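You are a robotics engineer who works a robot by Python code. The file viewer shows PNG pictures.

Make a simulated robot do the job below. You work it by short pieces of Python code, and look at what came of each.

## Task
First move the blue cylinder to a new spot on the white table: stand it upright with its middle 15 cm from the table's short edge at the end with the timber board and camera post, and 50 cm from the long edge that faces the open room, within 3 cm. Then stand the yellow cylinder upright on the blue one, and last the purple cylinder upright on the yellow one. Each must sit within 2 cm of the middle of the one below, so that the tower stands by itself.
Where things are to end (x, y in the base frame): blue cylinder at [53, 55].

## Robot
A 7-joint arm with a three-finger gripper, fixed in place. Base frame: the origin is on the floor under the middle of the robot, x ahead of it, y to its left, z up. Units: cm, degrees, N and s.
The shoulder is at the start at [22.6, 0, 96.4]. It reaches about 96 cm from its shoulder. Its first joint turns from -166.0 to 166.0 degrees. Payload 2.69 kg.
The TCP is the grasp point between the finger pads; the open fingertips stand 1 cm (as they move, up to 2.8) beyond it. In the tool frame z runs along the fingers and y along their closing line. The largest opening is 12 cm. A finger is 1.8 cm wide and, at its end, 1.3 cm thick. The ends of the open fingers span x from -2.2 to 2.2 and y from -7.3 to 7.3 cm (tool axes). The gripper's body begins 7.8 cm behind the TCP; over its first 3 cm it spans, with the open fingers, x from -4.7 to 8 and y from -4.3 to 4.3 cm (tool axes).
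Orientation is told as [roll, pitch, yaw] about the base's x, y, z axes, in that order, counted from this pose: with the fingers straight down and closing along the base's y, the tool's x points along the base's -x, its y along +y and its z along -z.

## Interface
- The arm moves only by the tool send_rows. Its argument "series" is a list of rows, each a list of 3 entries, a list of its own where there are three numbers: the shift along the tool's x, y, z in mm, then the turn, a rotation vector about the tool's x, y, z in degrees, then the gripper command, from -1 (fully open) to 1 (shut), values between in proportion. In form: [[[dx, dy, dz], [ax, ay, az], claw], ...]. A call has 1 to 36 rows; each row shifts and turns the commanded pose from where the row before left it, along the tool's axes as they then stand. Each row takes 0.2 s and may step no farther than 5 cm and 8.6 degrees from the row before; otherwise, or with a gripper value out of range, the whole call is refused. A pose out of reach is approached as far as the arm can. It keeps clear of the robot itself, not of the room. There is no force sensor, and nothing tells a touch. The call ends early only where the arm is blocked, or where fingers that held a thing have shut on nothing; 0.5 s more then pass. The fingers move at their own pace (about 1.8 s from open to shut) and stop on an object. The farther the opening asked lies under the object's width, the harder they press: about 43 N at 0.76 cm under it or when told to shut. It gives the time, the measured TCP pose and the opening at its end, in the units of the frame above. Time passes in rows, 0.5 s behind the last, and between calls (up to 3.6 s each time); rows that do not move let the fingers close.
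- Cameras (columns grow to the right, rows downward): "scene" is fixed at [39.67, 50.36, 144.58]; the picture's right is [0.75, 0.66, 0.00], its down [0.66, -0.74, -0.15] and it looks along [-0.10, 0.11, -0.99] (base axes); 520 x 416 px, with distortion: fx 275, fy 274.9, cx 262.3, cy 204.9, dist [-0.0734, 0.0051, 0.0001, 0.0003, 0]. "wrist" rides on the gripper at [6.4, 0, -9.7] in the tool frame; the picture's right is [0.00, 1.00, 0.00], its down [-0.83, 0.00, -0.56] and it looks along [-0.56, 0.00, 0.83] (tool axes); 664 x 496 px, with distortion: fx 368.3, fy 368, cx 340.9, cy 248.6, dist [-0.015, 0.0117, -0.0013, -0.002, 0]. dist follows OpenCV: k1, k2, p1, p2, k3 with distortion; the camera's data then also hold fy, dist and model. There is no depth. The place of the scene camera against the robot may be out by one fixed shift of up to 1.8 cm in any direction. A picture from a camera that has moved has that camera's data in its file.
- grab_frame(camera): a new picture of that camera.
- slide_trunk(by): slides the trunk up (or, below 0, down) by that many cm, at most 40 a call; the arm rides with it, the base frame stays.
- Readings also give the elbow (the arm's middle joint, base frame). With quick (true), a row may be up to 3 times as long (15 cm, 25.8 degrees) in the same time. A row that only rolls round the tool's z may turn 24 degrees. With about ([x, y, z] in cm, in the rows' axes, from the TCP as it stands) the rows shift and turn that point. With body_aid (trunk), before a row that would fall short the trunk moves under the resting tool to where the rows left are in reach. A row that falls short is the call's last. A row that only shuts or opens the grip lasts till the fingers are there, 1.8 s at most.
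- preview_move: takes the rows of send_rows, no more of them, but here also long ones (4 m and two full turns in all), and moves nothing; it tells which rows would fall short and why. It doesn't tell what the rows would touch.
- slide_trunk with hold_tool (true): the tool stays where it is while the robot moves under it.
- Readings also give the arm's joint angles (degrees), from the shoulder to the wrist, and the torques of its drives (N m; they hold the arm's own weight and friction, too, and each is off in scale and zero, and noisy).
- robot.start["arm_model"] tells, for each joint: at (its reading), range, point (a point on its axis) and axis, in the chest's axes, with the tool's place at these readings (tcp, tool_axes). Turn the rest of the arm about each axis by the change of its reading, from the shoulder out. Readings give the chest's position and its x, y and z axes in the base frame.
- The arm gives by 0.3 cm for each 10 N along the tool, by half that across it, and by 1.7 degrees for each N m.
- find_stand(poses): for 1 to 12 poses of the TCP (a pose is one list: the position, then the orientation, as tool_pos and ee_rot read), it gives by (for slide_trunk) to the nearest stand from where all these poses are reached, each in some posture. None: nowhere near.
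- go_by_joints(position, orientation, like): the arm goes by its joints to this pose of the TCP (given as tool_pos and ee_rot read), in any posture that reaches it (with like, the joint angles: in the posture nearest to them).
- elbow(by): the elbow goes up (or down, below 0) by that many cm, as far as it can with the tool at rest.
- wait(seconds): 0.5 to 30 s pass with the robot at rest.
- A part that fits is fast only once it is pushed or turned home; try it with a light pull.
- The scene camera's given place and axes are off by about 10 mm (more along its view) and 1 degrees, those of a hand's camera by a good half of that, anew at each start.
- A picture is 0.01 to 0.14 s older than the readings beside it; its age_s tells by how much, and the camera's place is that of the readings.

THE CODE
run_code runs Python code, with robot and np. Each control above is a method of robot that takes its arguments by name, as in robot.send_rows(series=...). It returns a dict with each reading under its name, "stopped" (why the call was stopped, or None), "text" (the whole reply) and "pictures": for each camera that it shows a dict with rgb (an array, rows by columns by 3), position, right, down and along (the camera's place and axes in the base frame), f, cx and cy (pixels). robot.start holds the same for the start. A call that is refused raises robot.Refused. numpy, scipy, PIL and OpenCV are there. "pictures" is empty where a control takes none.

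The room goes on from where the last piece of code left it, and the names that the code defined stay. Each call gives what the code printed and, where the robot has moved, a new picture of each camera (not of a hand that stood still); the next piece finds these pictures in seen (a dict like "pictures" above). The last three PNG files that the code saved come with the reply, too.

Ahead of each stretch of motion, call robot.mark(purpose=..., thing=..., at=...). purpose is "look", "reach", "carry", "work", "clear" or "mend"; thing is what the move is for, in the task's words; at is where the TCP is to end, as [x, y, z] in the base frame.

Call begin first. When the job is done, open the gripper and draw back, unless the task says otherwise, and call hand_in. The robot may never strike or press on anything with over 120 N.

Request:
begin()

```text
The code runs in /workdir/runs/start0.
clock: 0.0
tool_pos: [8.99, 37.55, 102.23]
ee_rot: [0.0, -0.1, 0.1]
width: 12.02
joint angles: [-51.7, 111.5, -60.0, 104.7, -59.7, 110.9, -12.1]
joint torques: [-0.6, 13.84, 6.89, -4.36, 0.08, -0.19, -0.03]
elbow: [40.66, 27.68, 111.23]
trunk travel left (down, up): [-54.1, 7.2]
chest position: [12.63, -0.05, 96.45]
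chest axes: [[1.0, -0.0002, 0.0], [0.0002, 1.0, 0.0], [0.0, 0.0, 1.0]]
at 0 s; pictures: scene, wrist
```

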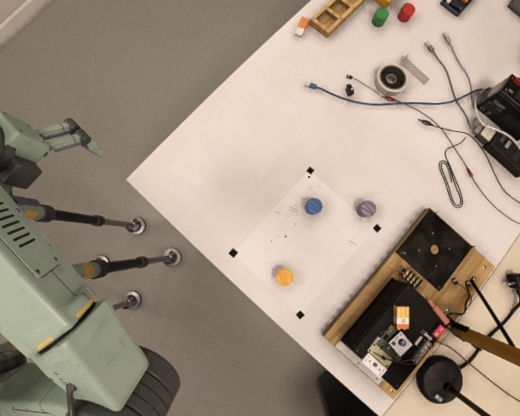

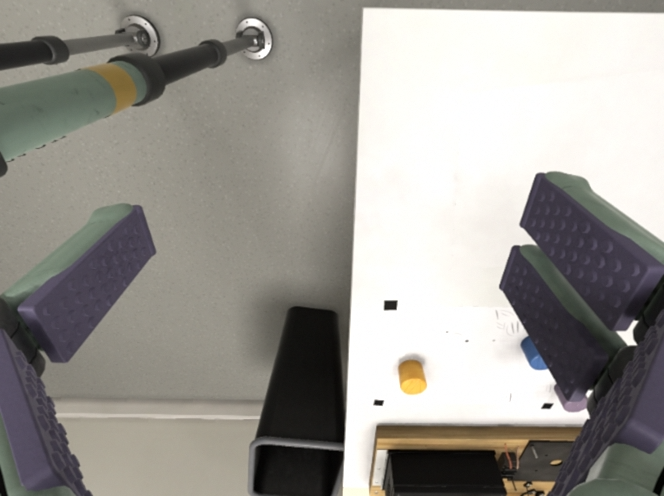

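```python
import cv2, json
from PIL import Image
s=robot.start
for k,v in s.items():
    if k not in('pictures','text'): print(k,v)
for c,p in s['pictures'].items():
    print(c,{k:v for k,v in p.items() if k!='rgb'})
    Image.fromarray(p['rgb']).resize((p['rgb'].shape[1]*2,p['rgb'].shape[0]*2),Image.LANCZOS).save(c+'0.png')
```

```text
stopped None
clock 0.0
tool_pos [8.99, 37.55, 102.23]
ee_rot [0.0, -0.1, 0.1]
width 12.02
joint angles [-51.7, 111.5, -60.0, 104.7, -59.7, 110.9, -12.1]
joint torques [-0.6, 13.84, 6.89, -4.36, 0.08, -0.19, -0.03]
elbow [40.66, 27.68, 111.23]
trunk travel left (down, up) [-54.1, 7.2]
chest position [12.63, -0.05, 96.45]
chest axes [[1.0, -0.0002, 0.0], [0.0002, 1.0, 0.0], [0.0, 0.0, 1.0]]
arm_model {'at': [-51.7, 111.45, -60.02, 104.65, -59.68, 110.94, -12.09], 'range': [[-164.0, 164.0], [-66.0, 124.0], [-147.0, 147.0], [2.0, 147.0], [-164.0, 164.0], [-115.0, 115.0], [-172.0, 172.0]], 'point': [[10.0, 0.0, 10.0], [10.0, 0.0, 0.0], [16.23, 7.89, 3.95], [27.97, 27.68, 14.81], [18.71, 32.78, 20.59], [-3.65, 37.58, 29.34], [-3.65, 37.58, 22.34]], 'axis': [[0.0, 0.0, -1.0], [0.7848, -0.6198, 0.0], [0.5768, 0.7304, 0.3657], [0.1958, -0.5583, 0.8062], [-0.9132, 0.1958, 0.3574], [-0.2097, -0.9778, -0.0001], [0.0, 0.0001, -1.0]], 'slides': [False, False, False, False, False, False, False], 'tcp': [-3.65, 37.58, 5.8], 'tool_axes': [[-1.0, 0.0003, 0.0], [0.0003, 1.0, 0.0001], [0.0, 0.0001, -1.0]]}
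scene {'position': array([ 39.67,  50.36, 144.58]), 'right': array([0.7475, 0.6643, 0.    ]), 'down': array([ 0.6569, -0.7392, -0.1482]), 'along': array([-0.0985,  0.1108, -0.989 ]), 'f': 275.0, 'cx': 262.3, 'cy': 204.9, 'fy': 274.9, 'dist': array([-0.0734,  0.0051,  0.0001,  0.0003,  0.    ]), 'model': 'radial', 'age_s': 0.105}
wrist {'position': array([  2.63,  37.51, 111.81]), 'right': array([-0.0019,  1.    , -0.0013]), 'down': array([0.831 , 0.0023, 0.5562]), 'along': array([ 0.5562, -0.    , -0.8311]), 'f': 368.3, 'cx': 340.9, 'cy': 248.6, 'fy': 368.0, 'dist': array([-0.015 ,  0.0117, -0.0013, -0.002 ,  0.    ]), 'model': 'radial', 'age_s': 0.115}
at 0 s; pictures: scene0.png, wrist0.png
```

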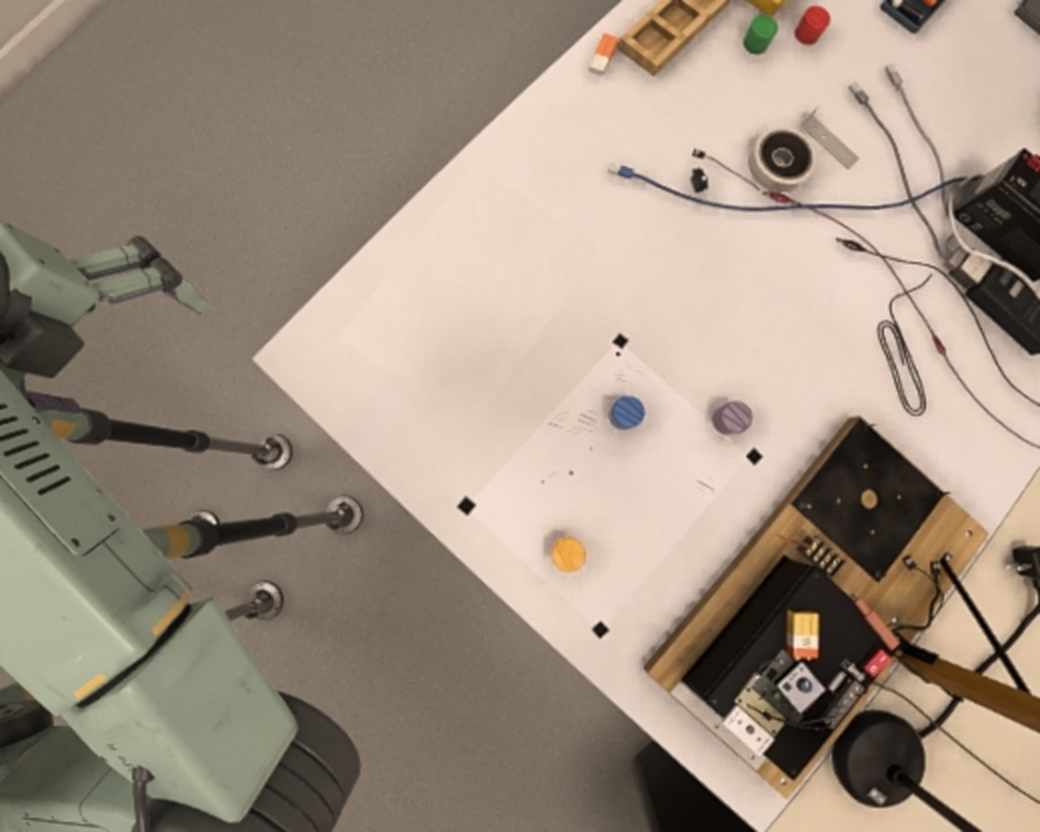

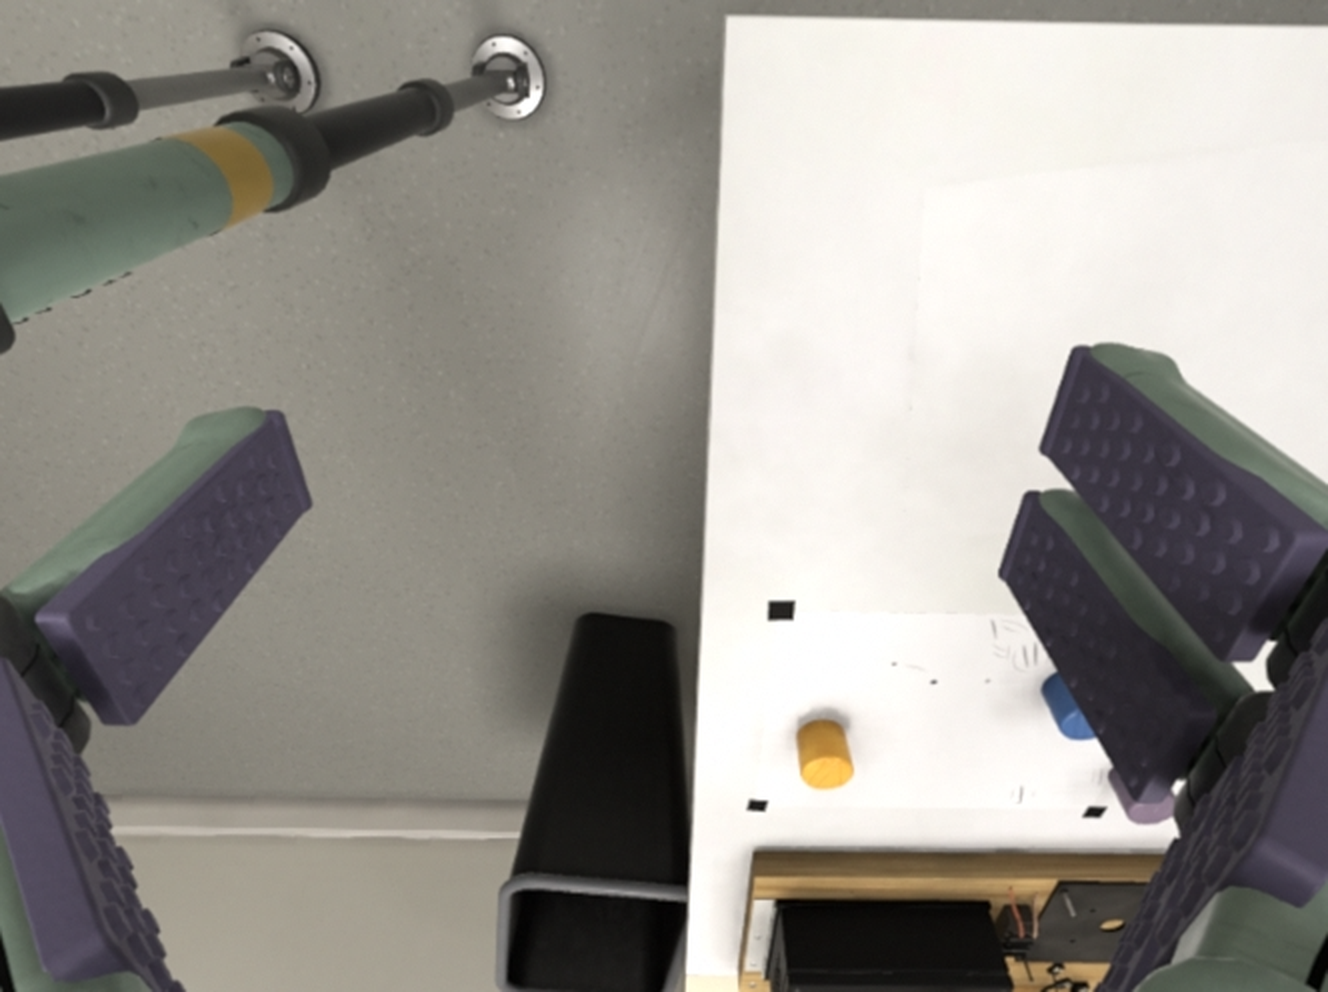

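```python
def ray(p,u,v):
    K=np.array([[p['f'],0,p['cx']],[0,p['fy'],p['cy']],[0,0,1]])
    x,y=cv2.undistortPoints(np.array([[[u,v]]],float),K,np.array(p['dist']))[0,0]
    d=x*np.array(p['right'])+y*np.array(p['down'])+np.array(p['along'])
    return np.array(p['position'],float),d/np.linalg.norm(d)
def proj(p,P):
    P=np.atleast_2d(P).astype(float)-p['position']
    Q=np.stack([P@p['right'],P@p['down'],P@p['along']],1)
    K=np.array([[p['f'],0,p['cx']],[0,p['fy'],p['cy']],[0,0,1]])
    return cv2.projectPoints(Q,np.zeros(3),np.zeros(3),K,np.array(p['dist']))[0][:,0]
def onz(p,u,v,z):
    o,d=ray(p,u,v); return o+d*(z-o[2])/d[2]
def tri(rs):
    A=np.zeros((3,3));b=np.zeros(3)
    for o,d in rs:
        M=np.eye(3)-np.outer(d,d);A+=M;b+=M@o
    X=np.linalg.solve(A,b)
    return X,[np.linalg.norm(np.cross(X-o,d)) for o,d in rs]
def crop(p,u0,v0,u1,v1,k,name):
    Image.fromarray(p['rgb'][v0:v1,u0:u1]).resize(((u1-u0)*k,(v1-v0)*k),Image.BICUBIC).save(name)
def darkc(p,u,v,r=9):
    g=p['rgb'].astype(float).mean(2); u=int(round(u));v=int(round(v))
    w=g[v-r:v+r+1,u-r:u+r+1]; bg=np.median(w); m=np.clip(bg-w-15,0,None)
    yy,xx=np.mgrid[v-r:v+r+1,u-r:u+r+1]
    return (m*xx).sum()/m.sum(),(m*yy).sum()/m.sum()
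S0=s['pictures']['scene'];W0=s['pictures']['wrist']
np.set_printoptions(precision=2,suppress=True)
for a,b in [((233,252),(390,305)),((300,314),(378,402)),((377,228),(547,406))]:
    a=darkc(S0,*a);b=darkc(W0,*b)
    print(a,b,tri([ray(S0,*a),ray(W0,*b)]))
print('corner',tri([ray(S0,126,179),ray(W0,363,7.5)]))
print('yellow top',tri([ray(S0,284.5,277),ray(W0,413,384.5)]))
crop(S0,220,160,400,330,6,'a.png');crop(W0,370,290,610,430,5,'b.png')
```

```text
(np.float64(232.7376420887592), np.float64(252.5064674883498)) (np.float64(390.0844946971689), np.float64(304.77982294679646)) (array([35.33, 44.14, 76.02]), [np.float64(0.19972437085154143), np.float64(0.1997243708515417)])
(np.float64(299.7506396588486), np.float64(314.47270788912584)) (np.float64(378.1671785383903), np.float64(402.33513413506)) (array([57.47, 43.89, 75.53]), [np.float64(0.14450648887398243), np.float64(0.14450648887397044)])
(np.float64(376.37027168234073), np.float64(227.4641588296761)) (np.float64(546.8487605102929), np.float64(405.53736590316026)) (array([58.47, 72.61, 75.53]), [np.float64(0.42994903617474844), np.float64(0.4299490361747475)])
corner (array([ 2.82, 39.51, 77.78]), [np.float64(0.32352783750535047), np.float64(0.3235278375053639)])
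yellow top (array([48.41, 48.21, 78.64]), [np.float64(0.21820854027383785), np.float64(0.21820854027383088)])
at 0 s; pictures: a.png, b.png
```

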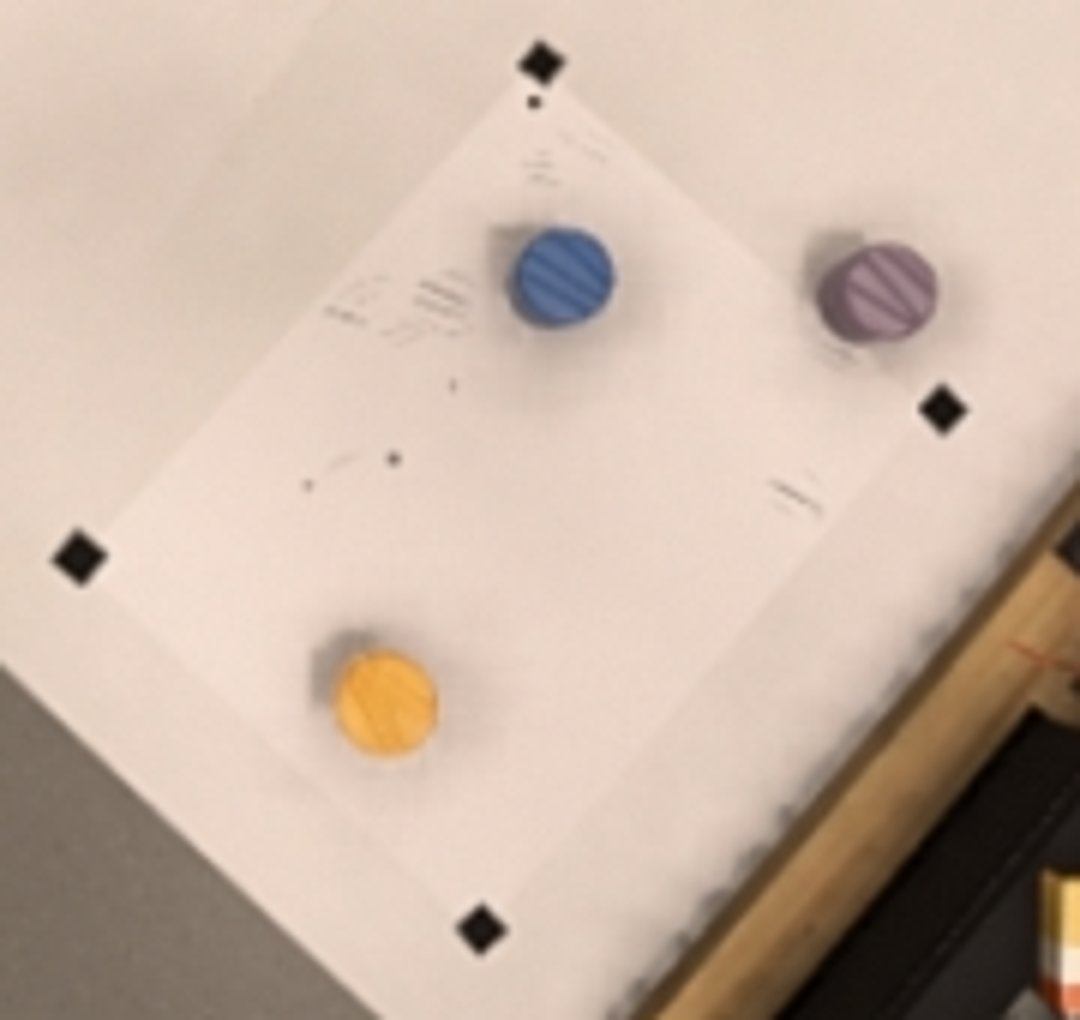

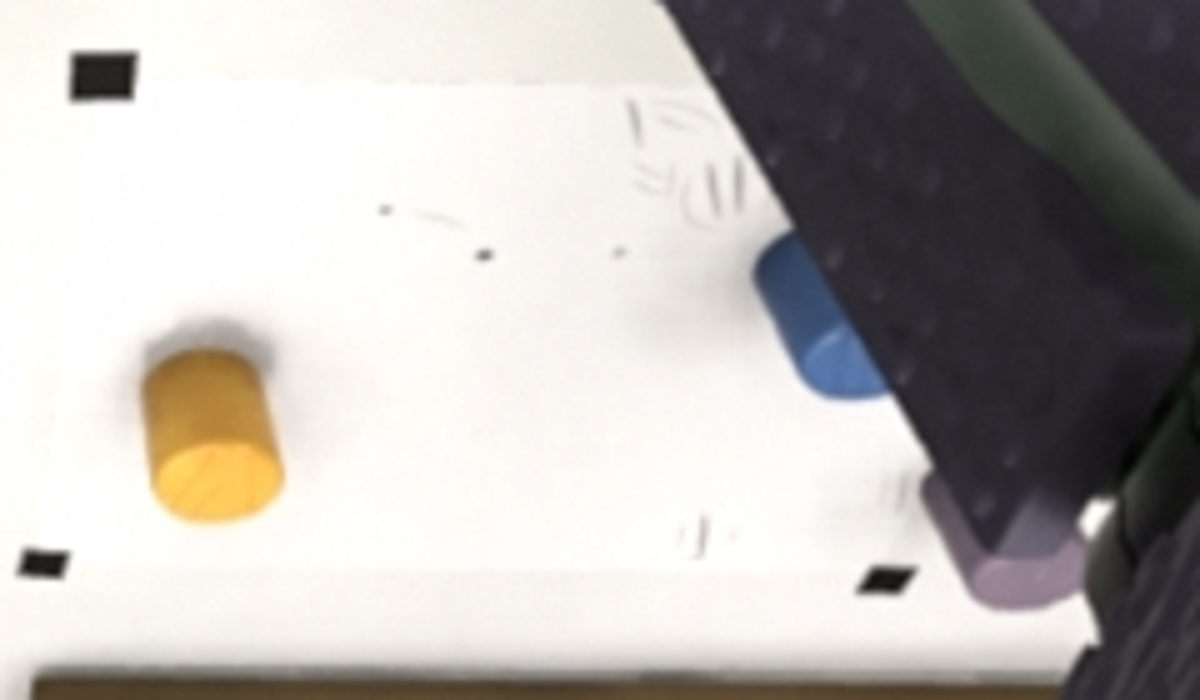

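```python
from scipy.spatial.transform import Rotation as Rot, Slerp
from scipy.interpolate import CubicSpline
R0=np.diag([-1.,1,-1])
def Rof(e): return Rot.from_euler('xyz',e,degrees=True).as_matrix()@R0
def claw(w): return float(np.clip(1-2*w/12,-1,1))
for n,(u,v) in dict(blue=(220+565/6-.5,160+276/6-.5),purple=(220+890/6-.5,160+290/6-.5),yellow=(220+387/6-.5,160+704/6-.5)).items():
    print(n,onz(S0,u,v,79.3))
print('edges',[onz(S0,u,v,75.3) for u,v in[(126,179),(310,0),(379,415)]],[onz(W0,u,v,75.3) for u,v in[(363,7.5),(663,13),(343,487)]])
def bez(pts,n=400):
    t=np.linspace(0,1,n)[:,None];P=[np.array(p,float)[None]*np.ones((n,1)) for p in pts]
    while len(P)>1: P=[a*(1-t)+b*t for a,b in zip(P[:-1],P[1:])]
    return P[0]
def sample(path,n):
    L=np.r_[0,np.cumsum(np.linalg.norm(np.diff(path,axis=0),axis=1))]
    t=np.linspace(0,1,n+1); f=t*t*(3-2*t)
    return np.stack([np.interp(f*L[-1],L,path[:,i]) for i in range(3)],1),f
def mkrows(path,Ra,Rb,w0,w1,n):
    P,f=sample(path,n); Rs=Slerp([0,1],Rot.from_matrix([Ra,Rb]))(f).as_matrix()
    rows=[]
    for i in range(n):
        d=Rs[i].T@(P[i+1]-P[i])*10; a=Rot.from_matrix(Rs[i].T@Rs[i+1]).as_rotvec(degrees=True)
        rows.append([[float(x) for x in d],[float(x) for x in a],claw(w0+(w1-w0)*f[i+1])])
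    return rows
def show(r):
    print({k:r[k] for k in r if k in('stopped','clock','tool_pos','ee_rot','width','joint angles','joint torques','elbow','chest position')})
YAW=56
p0=np.array(s['tool_pos']);Ra=Rof(s['ee_rot'])
tgt=np.array([42.3,64,90.])
rows=mkrows(bez([p0,[34,57.5,102],tgt]),Ra,Rof([0,0,YAW]),12,9,16)
print(max(np.linalg.norm(r[0]) for r in rows))
print(robot.preview_move(series=rows)['text'])
print(robot.find_stand(poses=[[43,65,78.5,0,0,YAW],[53,55,78.5,0,0,YAW],[48.4,48.2,78.5,0,0,YAW],[53,73.5,78.5,0,0,YAW],[53,73.5,92,0,0,YAW],[53,55,98,0,0,YAW]])['text'])
```

```text
blue [42.5  65.77 79.3 ]
purple [52.75 74.12 79.3 ]
yellow [48.15 48.39 79.3 ]
edges [array([ 1.32, 39.42, 75.3 ]), array([  1.94, 114.49,  75.3 ]), array([87.88, 38.49, 75.3 ])] [array([ 2.95, 39.33, 75.3 ]), array([ 3.31, 64.49, 75.3 ]), array([88.25, 38.14, 75.3 ])]
42.38167758715947
every row is in reach
by: None
at 0 s; pictures: scene, wrist
```

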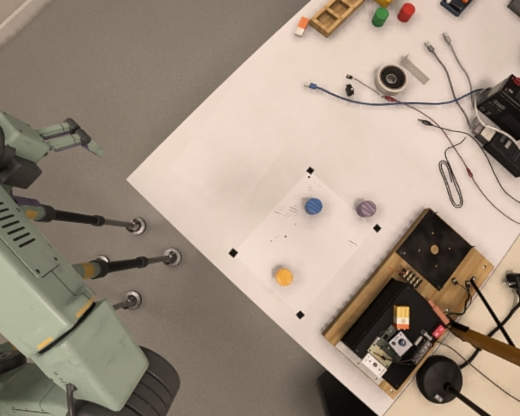

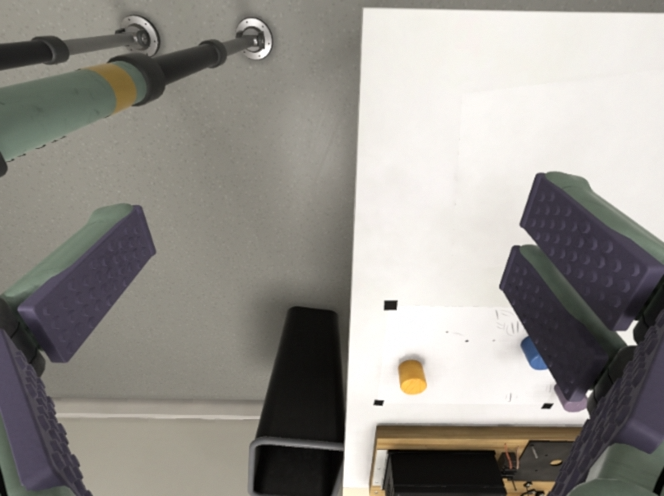

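```python
for P in [[43,65,78.5,0,0,YAW],[53,55,78.5,0,0,YAW],[48.4,48.2,78.5,0,0,YAW],[53,73.5,78.5,0,0,YAW],[53,73.5,85,0,0,YAW],[53,73.5,92,0,0,YAW],[53,55,98,0,0,YAW],
          [53,74,78.5,0,-10,YAW],[53,74,78.5,0,-15,YAW],[53,74,78.5,0,-20,YAW],[53,74,78.5,0,-30,YAW],[53,74,88,0,-20,YAW],[53,74,88,0,-30,YAW]]:
    print(P,robot.find_stand(poses=[P])['text'], Rof(P[3:])[:,2])
am=s['arm_model']
pt=np.array(am['point'])
print(np.linalg.norm(pt[3]-pt[1]),np.linalg.norm(pt[5]-pt[3]))
```

```text
[43, 65, 78.5, 0, 0, 56] by: 0.0 [ 0.  0. -1.]
[53, 55, 78.5, 0, 0, 56] by: 0.0 [ 0.  0. -1.]
[48.4, 48.2, 78.5, 0, 0, 56] by: 0.0 [ 0.  0. -1.]
[53, 73.5, 78.5, 0, 0, 56] by: None [ 0.  0. -1.]
[53, 73.5, 85, 0, 0, 56] by: None [ 0.  0. -1.]
[53, 73.5, 92, 0, 0, 56] by: None [ 0.  0. -1.]
[53, 55, 98, 0, 0, 56] by: 0.0 [ 0.  0. -1.]
[53, 74, 78.5, 0, -10, 56] by: None [ 0.1   0.14 -0.98]
[53, 74, 78.5, 0, -15, 56] by: None [ 0.14  0.21 -0.97]
[53, 74, 78.5, 0, -20, 56] by: None [ 0.19  0.28 -0.94]
[53, 74, 78.5, 0, -30, 56] by: 0.0 [ 0.28  0.41 -0.87]
[53, 74, 88, 0, -20, 56] by: None [ 0.19  0.28 -0.94]
[53, 74, 88, 0, -30, 56] by: None [ 0.28  0.41 -0.87]
36.17235684884246 36.17948728216031
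at 0 s; pictures: scene, wrist
```

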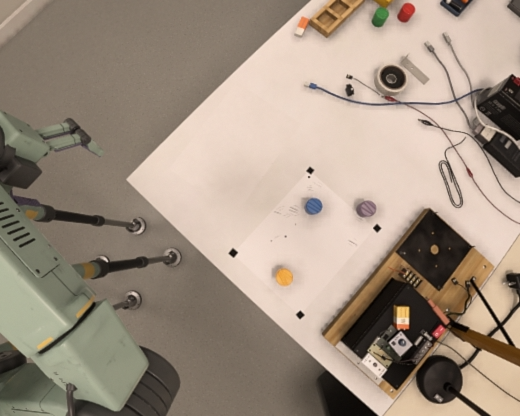

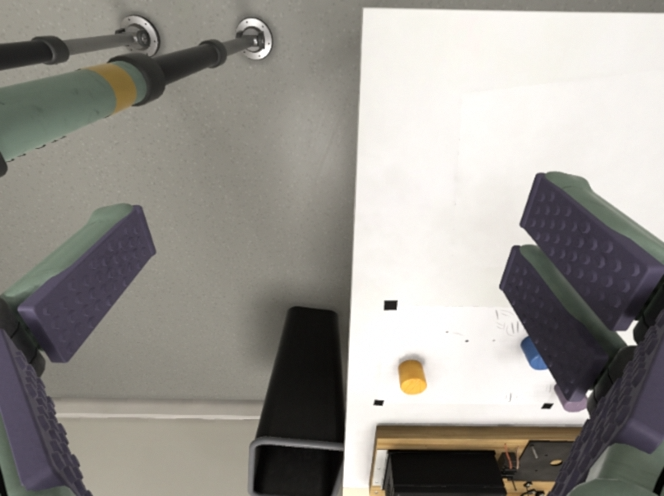

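```python
def longrows(p,R,poses,c=0):
    out=[]
    p=np.array(p,float)
    for q in poses:
        Rq=Rof(q[3:]);d=R.T@(np.array(q[:3])-p)*10;a=Rot.from_matrix(R.T@Rq).as_rotvec(degrees=True)
        out.append([d.tolist(),a.tolist(),c]);p=np.array(q[:3],float);R=Rq
    return out
for th in (25,30):
  route=[[34,57.5,99,0,0,40],[42.3,64.8,89,0,0,YAW],[42.6,65.8,83,0,0,YAW],[42.6,65.8,78.5,0,0,YAW],[43,65,82,0,0,YAW],[53,55,82,0,0,YAW],[53,55,78.5,0,0,YAW],[53,55,87,0,0,YAW],[48.3,48.3,87,0,0,YAW],[48.3,48.3,78.5,0,0,YAW],[48.3,48.3,86,0,0,YAW],[53,55,86,0,0,YAW],[53,55,93,0,0,YAW],[49,69,87,0,-th,YAW],[52.8,74.1,78.5,0,-th,YAW],[51,70,88,0,-th,YAW],[53,55,92,0,-th,YAW],[53,55,87,0,-th,YAW],[49,49,99,0,-th,YAW]]
  print(th,robot.preview_move(series=longrows(p0,Ra,route))['text'])
```

```text
25 every row is in reach
30 every row is in reach
at 0 s; pictures: scene, wrist
```

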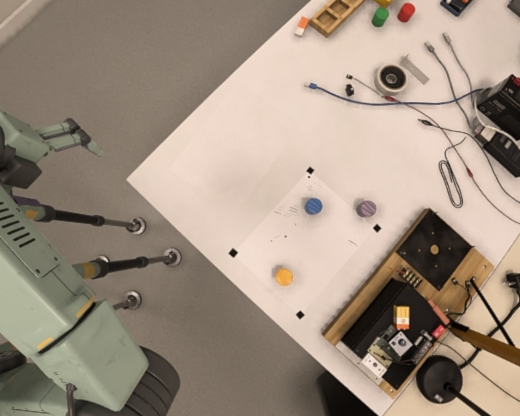

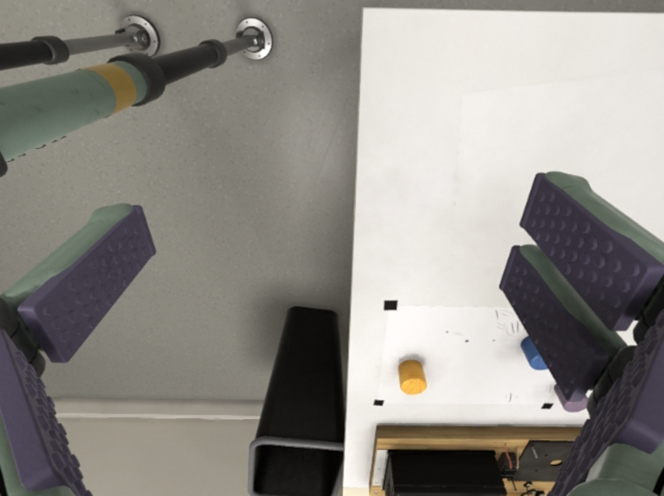

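```python
tgt=np.array([42.3,64.8,88.])
robot.mark(purpose='reach',thing='blue cylinder',at=[42.6,65.6,78.7])
rows=mkrows(bez([p0,[35,58.5,100],tgt]),Ra,Rof([0,0,YAW]),12,8.5,16)
r=robot.send_rows(series=rows);show(r)
views=[(W0,s)]
W1=robot.grab_frame(camera='wrist')['pictures']['wrist'];views.append((W1,r))
crop(W1,0,0,664,496,2,'a.png')
```

```text
{'stopped': None, 'clock': 3.7, 'tool_pos': [42.24, 64.67, 87.79], 'ee_rot': [0.1, 0.2, 56.0], 'width': 8.48, 'joint angles': [-50.5, 101.1, -84.1, 44.3, -86.1, 102.1, -140.3], 'joint torques': [-0.27, 23.94, 5.1, -0.87, 0.19, -0.13, -0.06], 'elbow': [42.1, 29.5, 103.76], 'chest position': [12.54, 0.03, 96.35]}
at 4 s; pictures: scene, wrist, a.png
```

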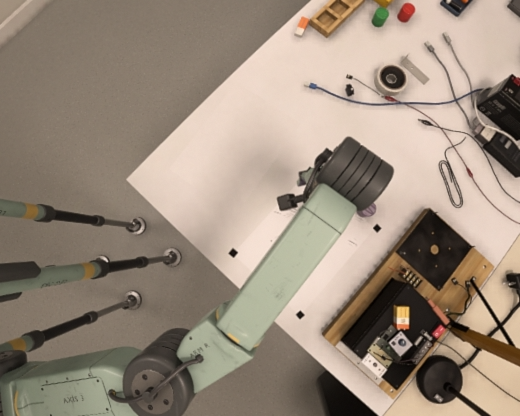

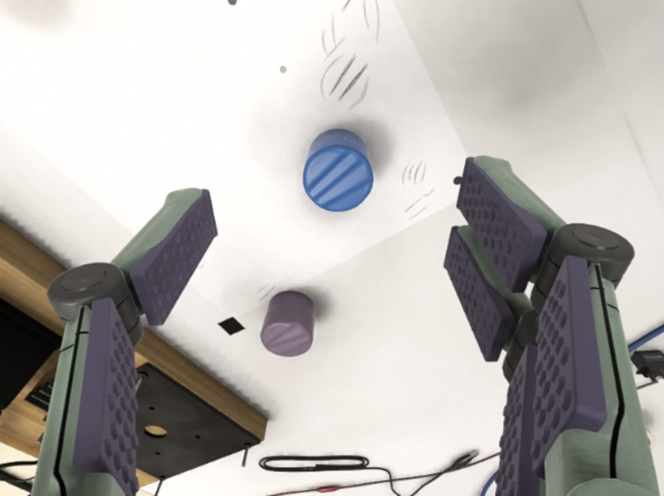

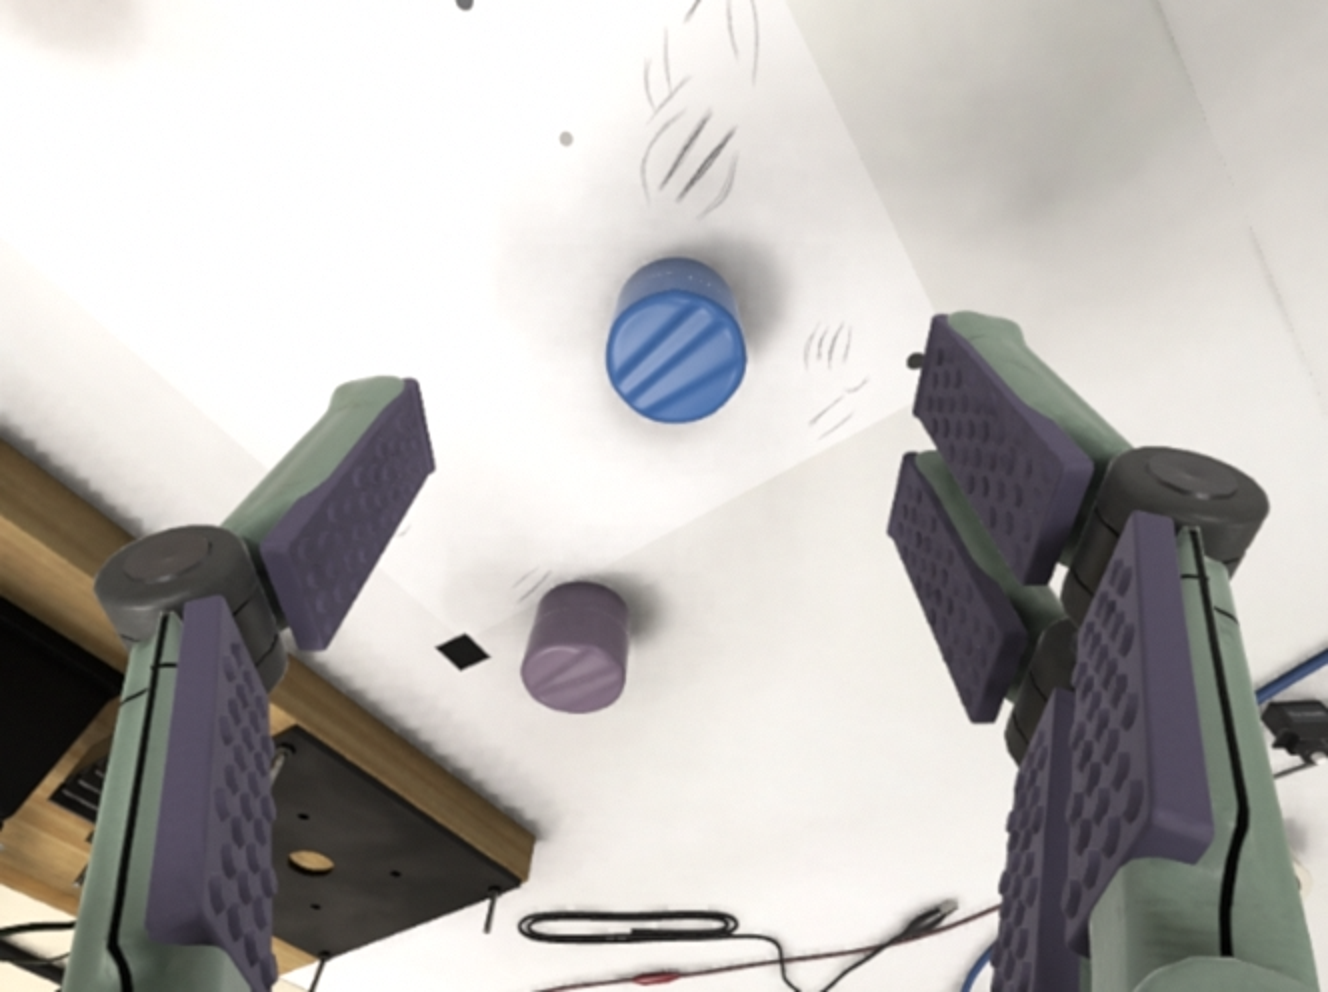

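```python
def tile(items,k,name):
    ims=[np.array(Image.fromarray(p['rgb'][v0:v1,u0:u1]).resize(((u1-u0)*k,(v1-v0)*k),Image.BICUBIC)) for p,u0,v0,u1,v1 in items]
    Image.fromarray(np.hstack(ims)).save(name)
tile([(W0,120,160,170,300),(W0,490,160,550,300),(W1,180,140,230,280),(W1,430,140,490,280)],6,'a.png')
crop(W1,290,115,390,225,9,'b.png');crop(W1,205,275,335,370,9,'c.png')
```

```text
at 4 s; pictures: a.png, b.png, c.png
```

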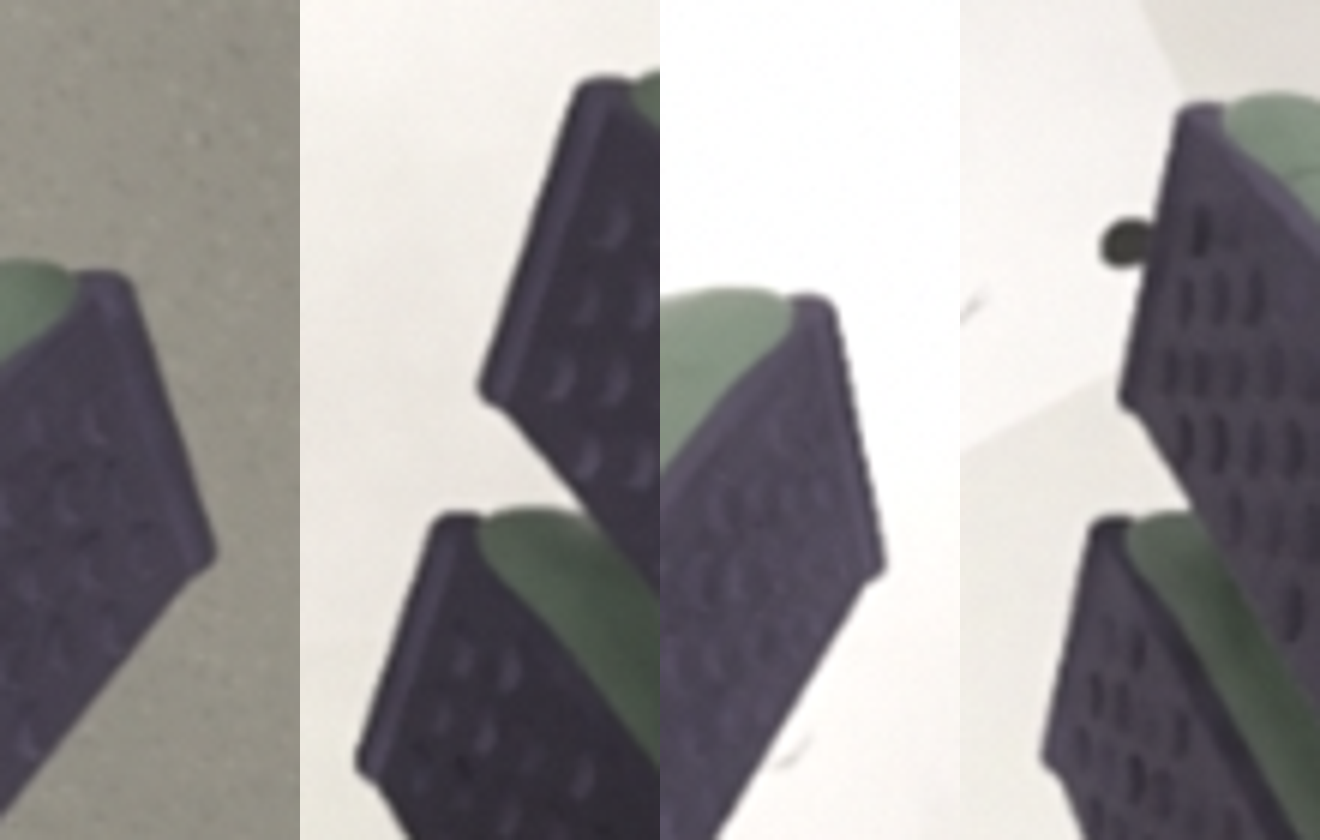

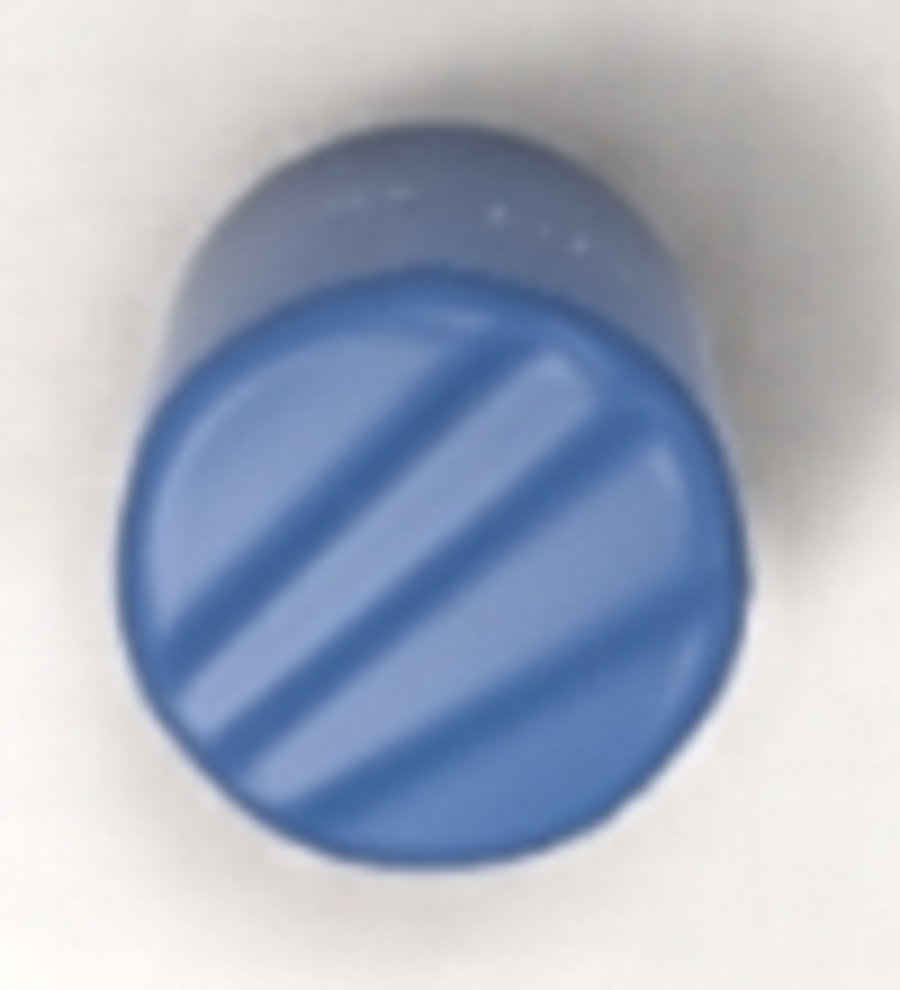

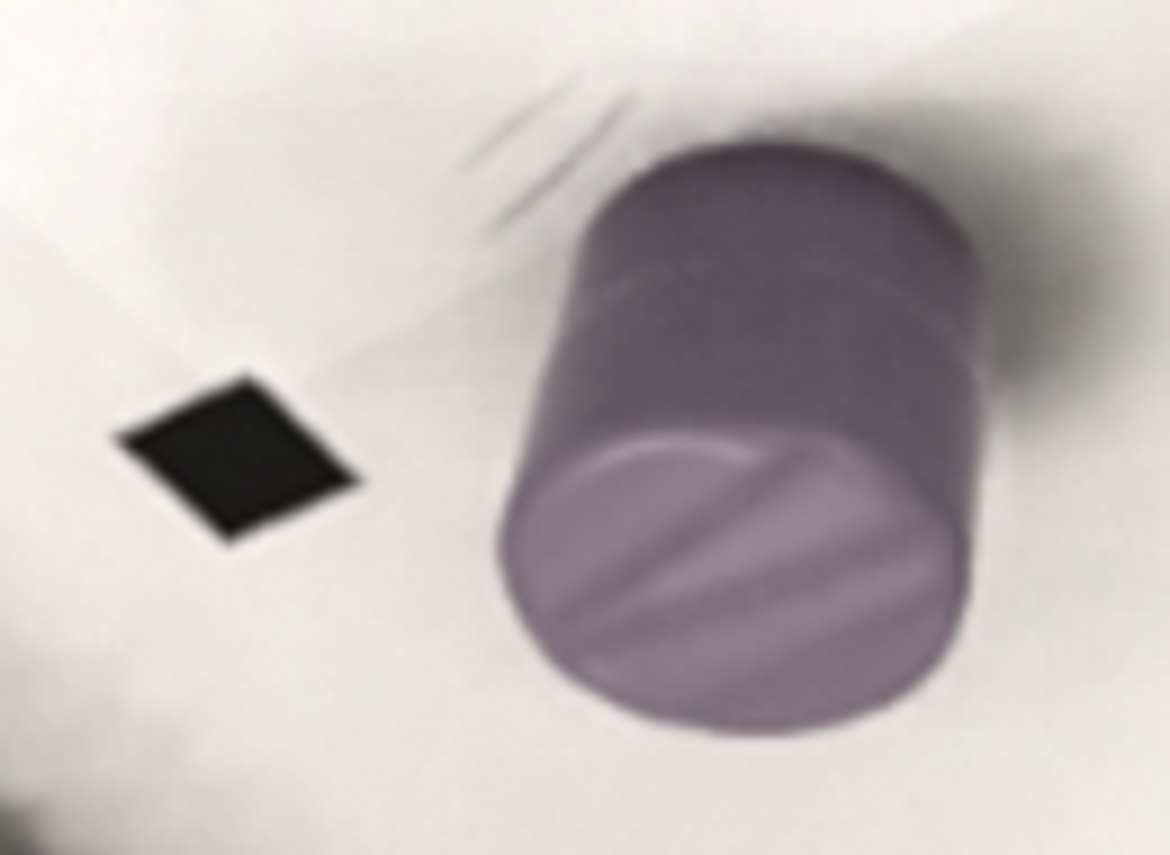

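```python
from scipy.optimize import least_squares
def adj(p,d):
    B=np.stack([p['right'],p['down'],p['along']],1)
    B2=B@Rot.from_rotvec(d[3:],degrees=True).as_matrix()
    q=dict(p);q['position']=np.array(p['position'])+B@d[:3];q['right'],q['down'],q['along']=B2.T
    return q
def un(pts,u0,v0,k,off=0): return [(u0+(x-off)/k-.5,v0+y/k-.5) for x,y in pts]
cams={'S0':S0,'W0':W0,'W1':W1};reads={'W0':s,'W1':r}
feat={ # table features
 'm1':{'S0':darkc(S0,233,252),'W0':darkc(W0,390,305)},
 'm2':{'S0':darkc(S0,300,314),'W0':darkc(W0,378,402)},
 'm3':{'S0':darkc(S0,377,228),'W0':darkc(W0,547,406,7),'W1':darkc(W1,231,326,16)},
 'd1':{'S0':un([(393,459)],220,160,6)[0],'W0':un([(484,255)],370,290,5)[0],'W1':(231.8,0.6)},
 'd2':{'S0':un([(453,385)],220,160,6)[0],'W0':un([(619,252)],370,290,5)[0],'W1':darkc(W1,283,69)},
 'd3':{'S0':un([(534,102)],220,160,6)[0],'W1':un([(1128,243)],430,140,6,960)[0]},
 'd4':{'S0':un([(308,485)],220,160,6)[0],'W0':un([(385,210)],370,290,5)[0]},
 'corner':{'S0':(125.7,179),'W0':(362.7,7.5)},
}
fing={'W0':[(0.9,-1,un([(130,272)],120,160,6)[0]),(-0.9,-1,un([(218,558)],120,160,6)[0])]+[(x,1,q) for x,q in zip([2.2,.4,-.4,-2.2],un([(578,80),(476,392),(434,514),(353,766)],490,160,6,300))],
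      'W1':[(0.9,-1,un([(833,296)],180,140,6,660)[0]),(-0.9,-1,un([(887,568)],180,140,6,660)[0])]+[(x,1,q) for x,q in zip([2.2,.4,-.4,-2.2],un([(1178,104),(1117,402),(1092,518),(1040,760)],430,140,6,960))]}
rims=[ # (cyl, cam, top?, points)
 ('blue','W1',1,un([(116,580),(150,425),(280,305),(430,266),(600,315),(705,425),(750,580),(700,715),(580,832),(430,870),(280,833),(160,715)],290,115,9)),
 ('blue','W1',0,un([(195,260),(290,162),(430,120),(570,157),(670,255)],290,115,9)),
 ('purple','W1',1,un([(498,550),(545,660),(640,716),(760,737),(880,712),(955,640),(740,422)],205,275,9)),
 ('purple','W1',0,un([(595,220),(670,160),(770,138),(870,160),(955,228)],205,275,9)),
 ('yellow','W0',1,un([(152,482),(175,452),(220,441),(265,453),(285,480),(260,511),(215,522),(170,510)],370,290,5)),
 ('yellow','W0',0,un([(146,378),(170,356),(205,349),(240,357),(260,375)],370,290,5)),
 ('blue','W0',1,un([(803,368),(820,392),(850,400),(880,395),(822,335)],370,290,5)),
 ('blue','W0',0,un([(755,268),(768,245),(790,233)],370,290,5)),
 ('purple','W0',1,un([(970,585),(990,605),(1020,611),(1060,602)],370,290,5)),
 ('blue','S0',1,un([(566,227),(615,276),(600,241),(600,311),(566,325),(531,241)],220,160,6)),
 ('purple','S0',1,un([(890,242),(938,290),(924,256),(924,324),(843,290)],220,160,6)),
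 ('yellow','S0',1,un([(387,757),(438,705),(336,705),(423,742),(351,742),(387,654)],220,160,6)),
]
cyl0={'blue':[42.5,65.7,2,4],'purple':[52.7,74,2,4],'yellow':[48.3,48.3,2,4]}
def solve(verbose=True):
    fk=list(feat);ck=list(cyl0);gk=list(fing)
    x0=np.r_[np.zeros(12),75.3,np.concatenate([onz(cams[list(feat[k])[0]],*list(feat[k].values())[0],75.3)[:2] for k in fk]),np.concatenate([cyl0[k] for k in ck]),np.tile([1.5,0],len(gk))]
    def unpack(x):
        i=13;F={k:x[i+2*j:i+2*j+2] for j,k in enumerate(fk)};i+=2*len(fk)
        C={k:x[i+4*j:i+4*j+4] for j,k in enumerate(ck)};i+=4*len(ck)
        G={k:x[i+2*j:i+2*j+2] for j,k in enumerate(gk)}
        return x[:6],x[6:12],x[12],F,C,G
    def res(x):
        dw,ds,zt,F,C,G=unpack(x)
        A={k:adj(p,ds if k[0]=='S' else dw) for k,p in cams.items()}
        out=[dw[:3]/.4,dw[3:]/.5,ds[:3]/1.3,ds[3:]/.8]
        for k in fk:
            for c,uv in feat[k].items(): out.append((proj(A[c],[*F[k],zt])[0]-uv)/(.5 if c[0]=='S' else 1.))
        for k,c,top,pts in rims:
            z=zt+top*C[k][3]
            for uv in pts:
                P=onz(A[c],*uv,z);dist=np.linalg.norm(P-A[c]['position'])
                out.append([(np.linalg.norm(P[:2]-C[k][:2])-C[k][2])/dist*A[c]['f']/1.5])
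        for c in gk:
            rd=reads[c];R=Rof(rd['ee_rot'])
            for xx,sg,uv in fing[c]:
                P=np.array(rd['tool_pos'])+R@[xx,sg*(rd['width']/2+G[c][1]),G[c][0]]
                out.append((proj(A[c],P)[0]-uv)/2)
            out.append([G[c][1]/.15])
        out.append([(G['W0'][0]-1)/.2])
        return np.concatenate(out)
    so=least_squares(res,x0);sd=np.sqrt(np.diag(np.linalg.inv(so.jac.T@so.jac)))
    U=unpack(so.x);V=unpack(sd)
    if verbose:
        print('rms',np.sqrt(np.mean(so.fun**2)),'max',abs(so.fun).max())
        print('dw',U[0],V[0]);print('ds',U[1]);print('zt',U[2],V[2]);print(U[4]);print(V[4]);print(U[5])
    return U
dw,ds,zt,F,C,G=solve()
```

```text
rms 0.3022244251248279 max 1.2353860397056005
dw [ 0.26 -0.04  0.15  0.03  0.26 -0.62] [0.04 0.11 0.19 0.19 0.13 0.17]
ds [ 0.51  0.23  1.27 -0.24  0.26 -0.73]
zt 74.86964691338112 0.2714149969096584
{'blue': array([43.2 , 66.26,  1.94,  3.29]), 'purple': array([53.32, 74.72,  1.9 ,  3.39]), 'yellow': array([49.14, 48.85,  1.92,  3.29])}
{'blue': array([0.07, 0.08, 0.03, 0.13]), 'purple': array([0.14, 0.14, 0.05, 0.11]), 'yellow': array([0.2 , 0.13, 0.07, 0.14])}
{'W0': array([0.93, 0.04]), 'W1': array([2.08, 0.04])}
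at 4 s; pictures: none, as the robot has not moved
```

```python
def go(ctrl,e,w0,w1,n,extra=[],path=None):
    global r
    p=np.array(r['tool_pos']);R=Rof(r['ee_rot'])
    rows=mkrows(bez([p]+list(ctrl)),R,Rof(e),w0,w1,n)+extra
    t=robot.preview_move(series=rows)['text']
    if 'every row is in reach' not in t:
        print('NOT MOVED',t);return False
    r=robot.send_rows(series=rows);show(r);return True
def snap(name):
    p=robot.grab_frame(camera='wrist')['pictures']['wrist'];cams[name]=p;reads[name]=r;return p
def overlay(name,cyls,fn='a.png',k=2,box=None):
    p=cams[name];A=adj(p,ds if name[0]=='S' else dw)
    u0,v0,u1,v1=box or (0,0,p['rgb'].shape[1],p['rgb'].shape[0])
    im=np.array(Image.fromarray(p['rgb'][v0:v1,u0:u1]).resize(((u1-u0)*k,(v1-v0)*k),Image.BICUBIC))
    t=np.linspace(0,2*np.pi,40)
    for x,y,rad,z in cyls:
        for u,v in proj(A,np.stack([x+rad*np.cos(t),y+rad*np.sin(t),z+0*t],1)):
            if abs(u)<3000 and abs(v)<3000: cv2.circle(im,(int((u-u0+.5)*k),int((v-v0+.5)*k)),2,(255,0,0),-1)
    Image.fromarray(im).save(fn)
def both(c,z0): return [(c[0],c[1],c[2],z0),(c[0],c[1],c[2],z0+c[3])]
go([[43.2,66.25,84],[43.2,66.25,78.5]],[0,0,YAW],8.5,7,6)
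snap('W2');overlay('W2',both(C['blue'],zt)+both(C['purple'],zt))
```

```text
{'stopped': None, 'clock': 5.4, 'tool_pos': [43.17, 66.43, 78.68], 'ee_rot': [-0.1, 0.1, 55.9], 'width': 7.14, 'joint angles': [-52.1, 94.2, -87.5, 41.4, -89.1, 94.8, -142.4], 'joint torques': [0.4, 24.78, 4.99, -0.28, 0.08, -0.27, -0.04], 'elbow': [41.81, 30.52, 98.91], 'chest position': [12.54, 0.02, 96.35]}
at 5 s; pictures: scene, wrist, a.png
```

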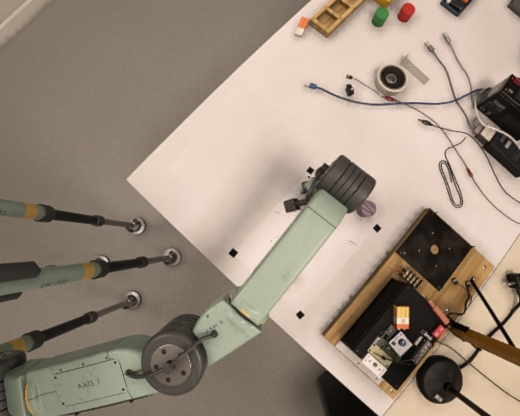

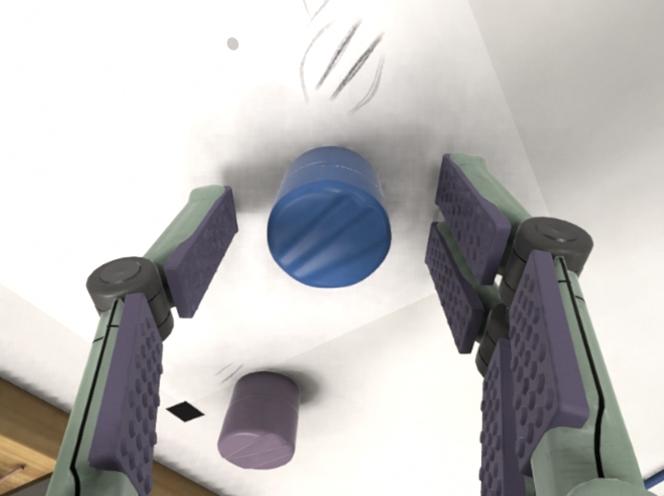

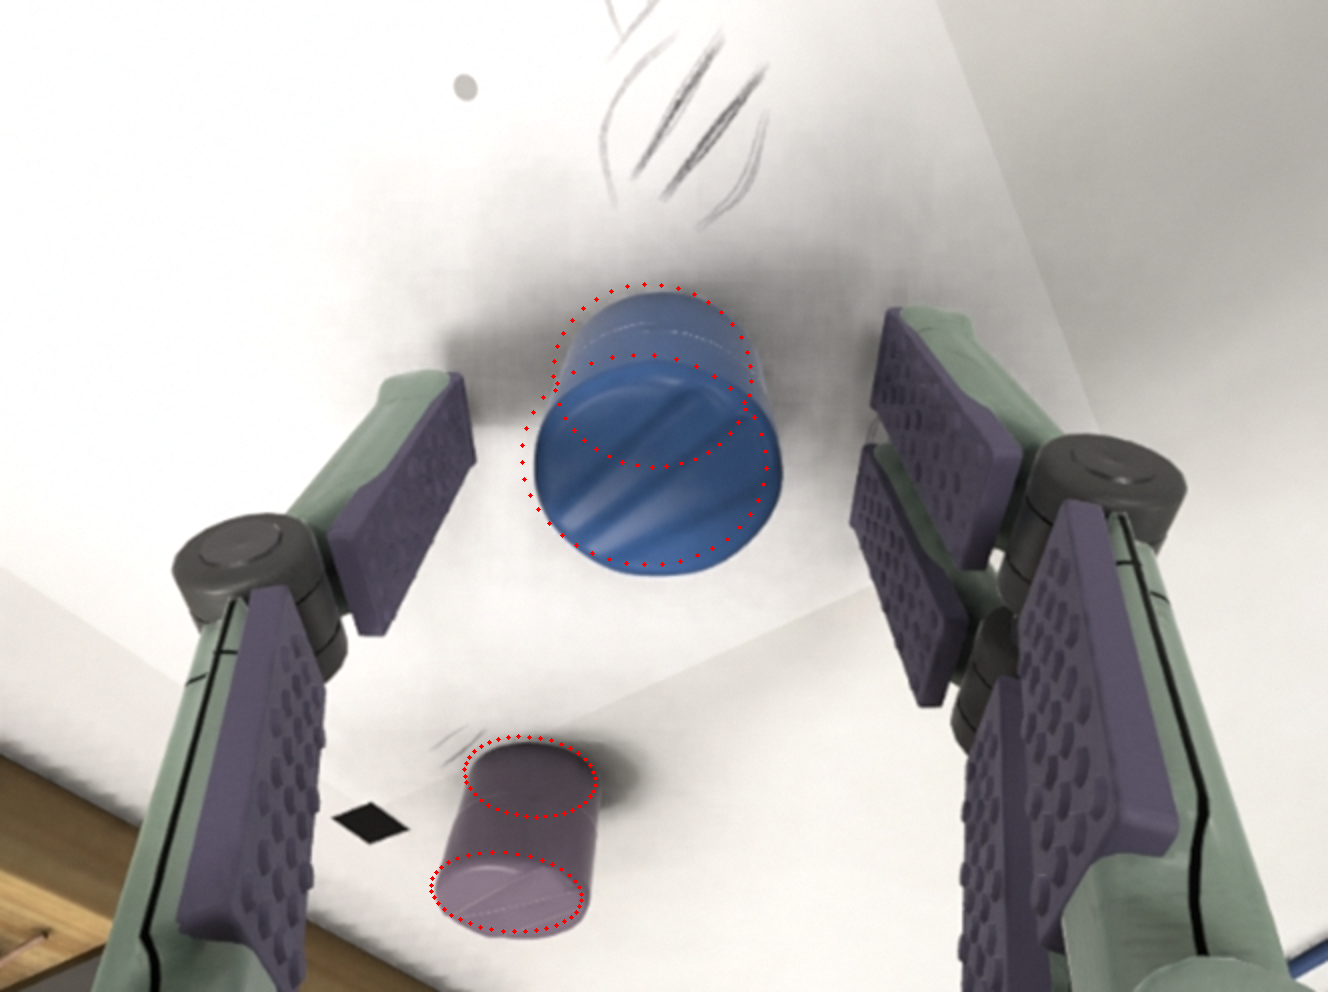

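```python
print(F['corner'])
Z=lambda w:[[0,0,0],[0,0,0],claw(w)]
r=robot.send_rows(series=[Z(3.3)]);show(r)
snap('W3');crop(cams['W3'],160,100,520,380,3,'a.png')
```

```text
[ 2.96 39.49]
{'stopped': None, 'clock': 6.7, 'tool_pos': [43.18, 66.42, 78.68], 'ee_rot': [-0.1, 0.1, 55.9], 'width': 3.82, 'joint angles': [-52.1, 94.2, -87.5, 41.4, -89.1, 94.8, -142.3], 'joint torques': [-0.59, 24.51, 4.99, -0.37, 0.17, -0.09, -0.08], 'elbow': [41.81, 30.52, 98.91], 'chest position': [12.54, 0.02, 96.35]}
at 7 s; pictures: scene, wrist, a.png
```

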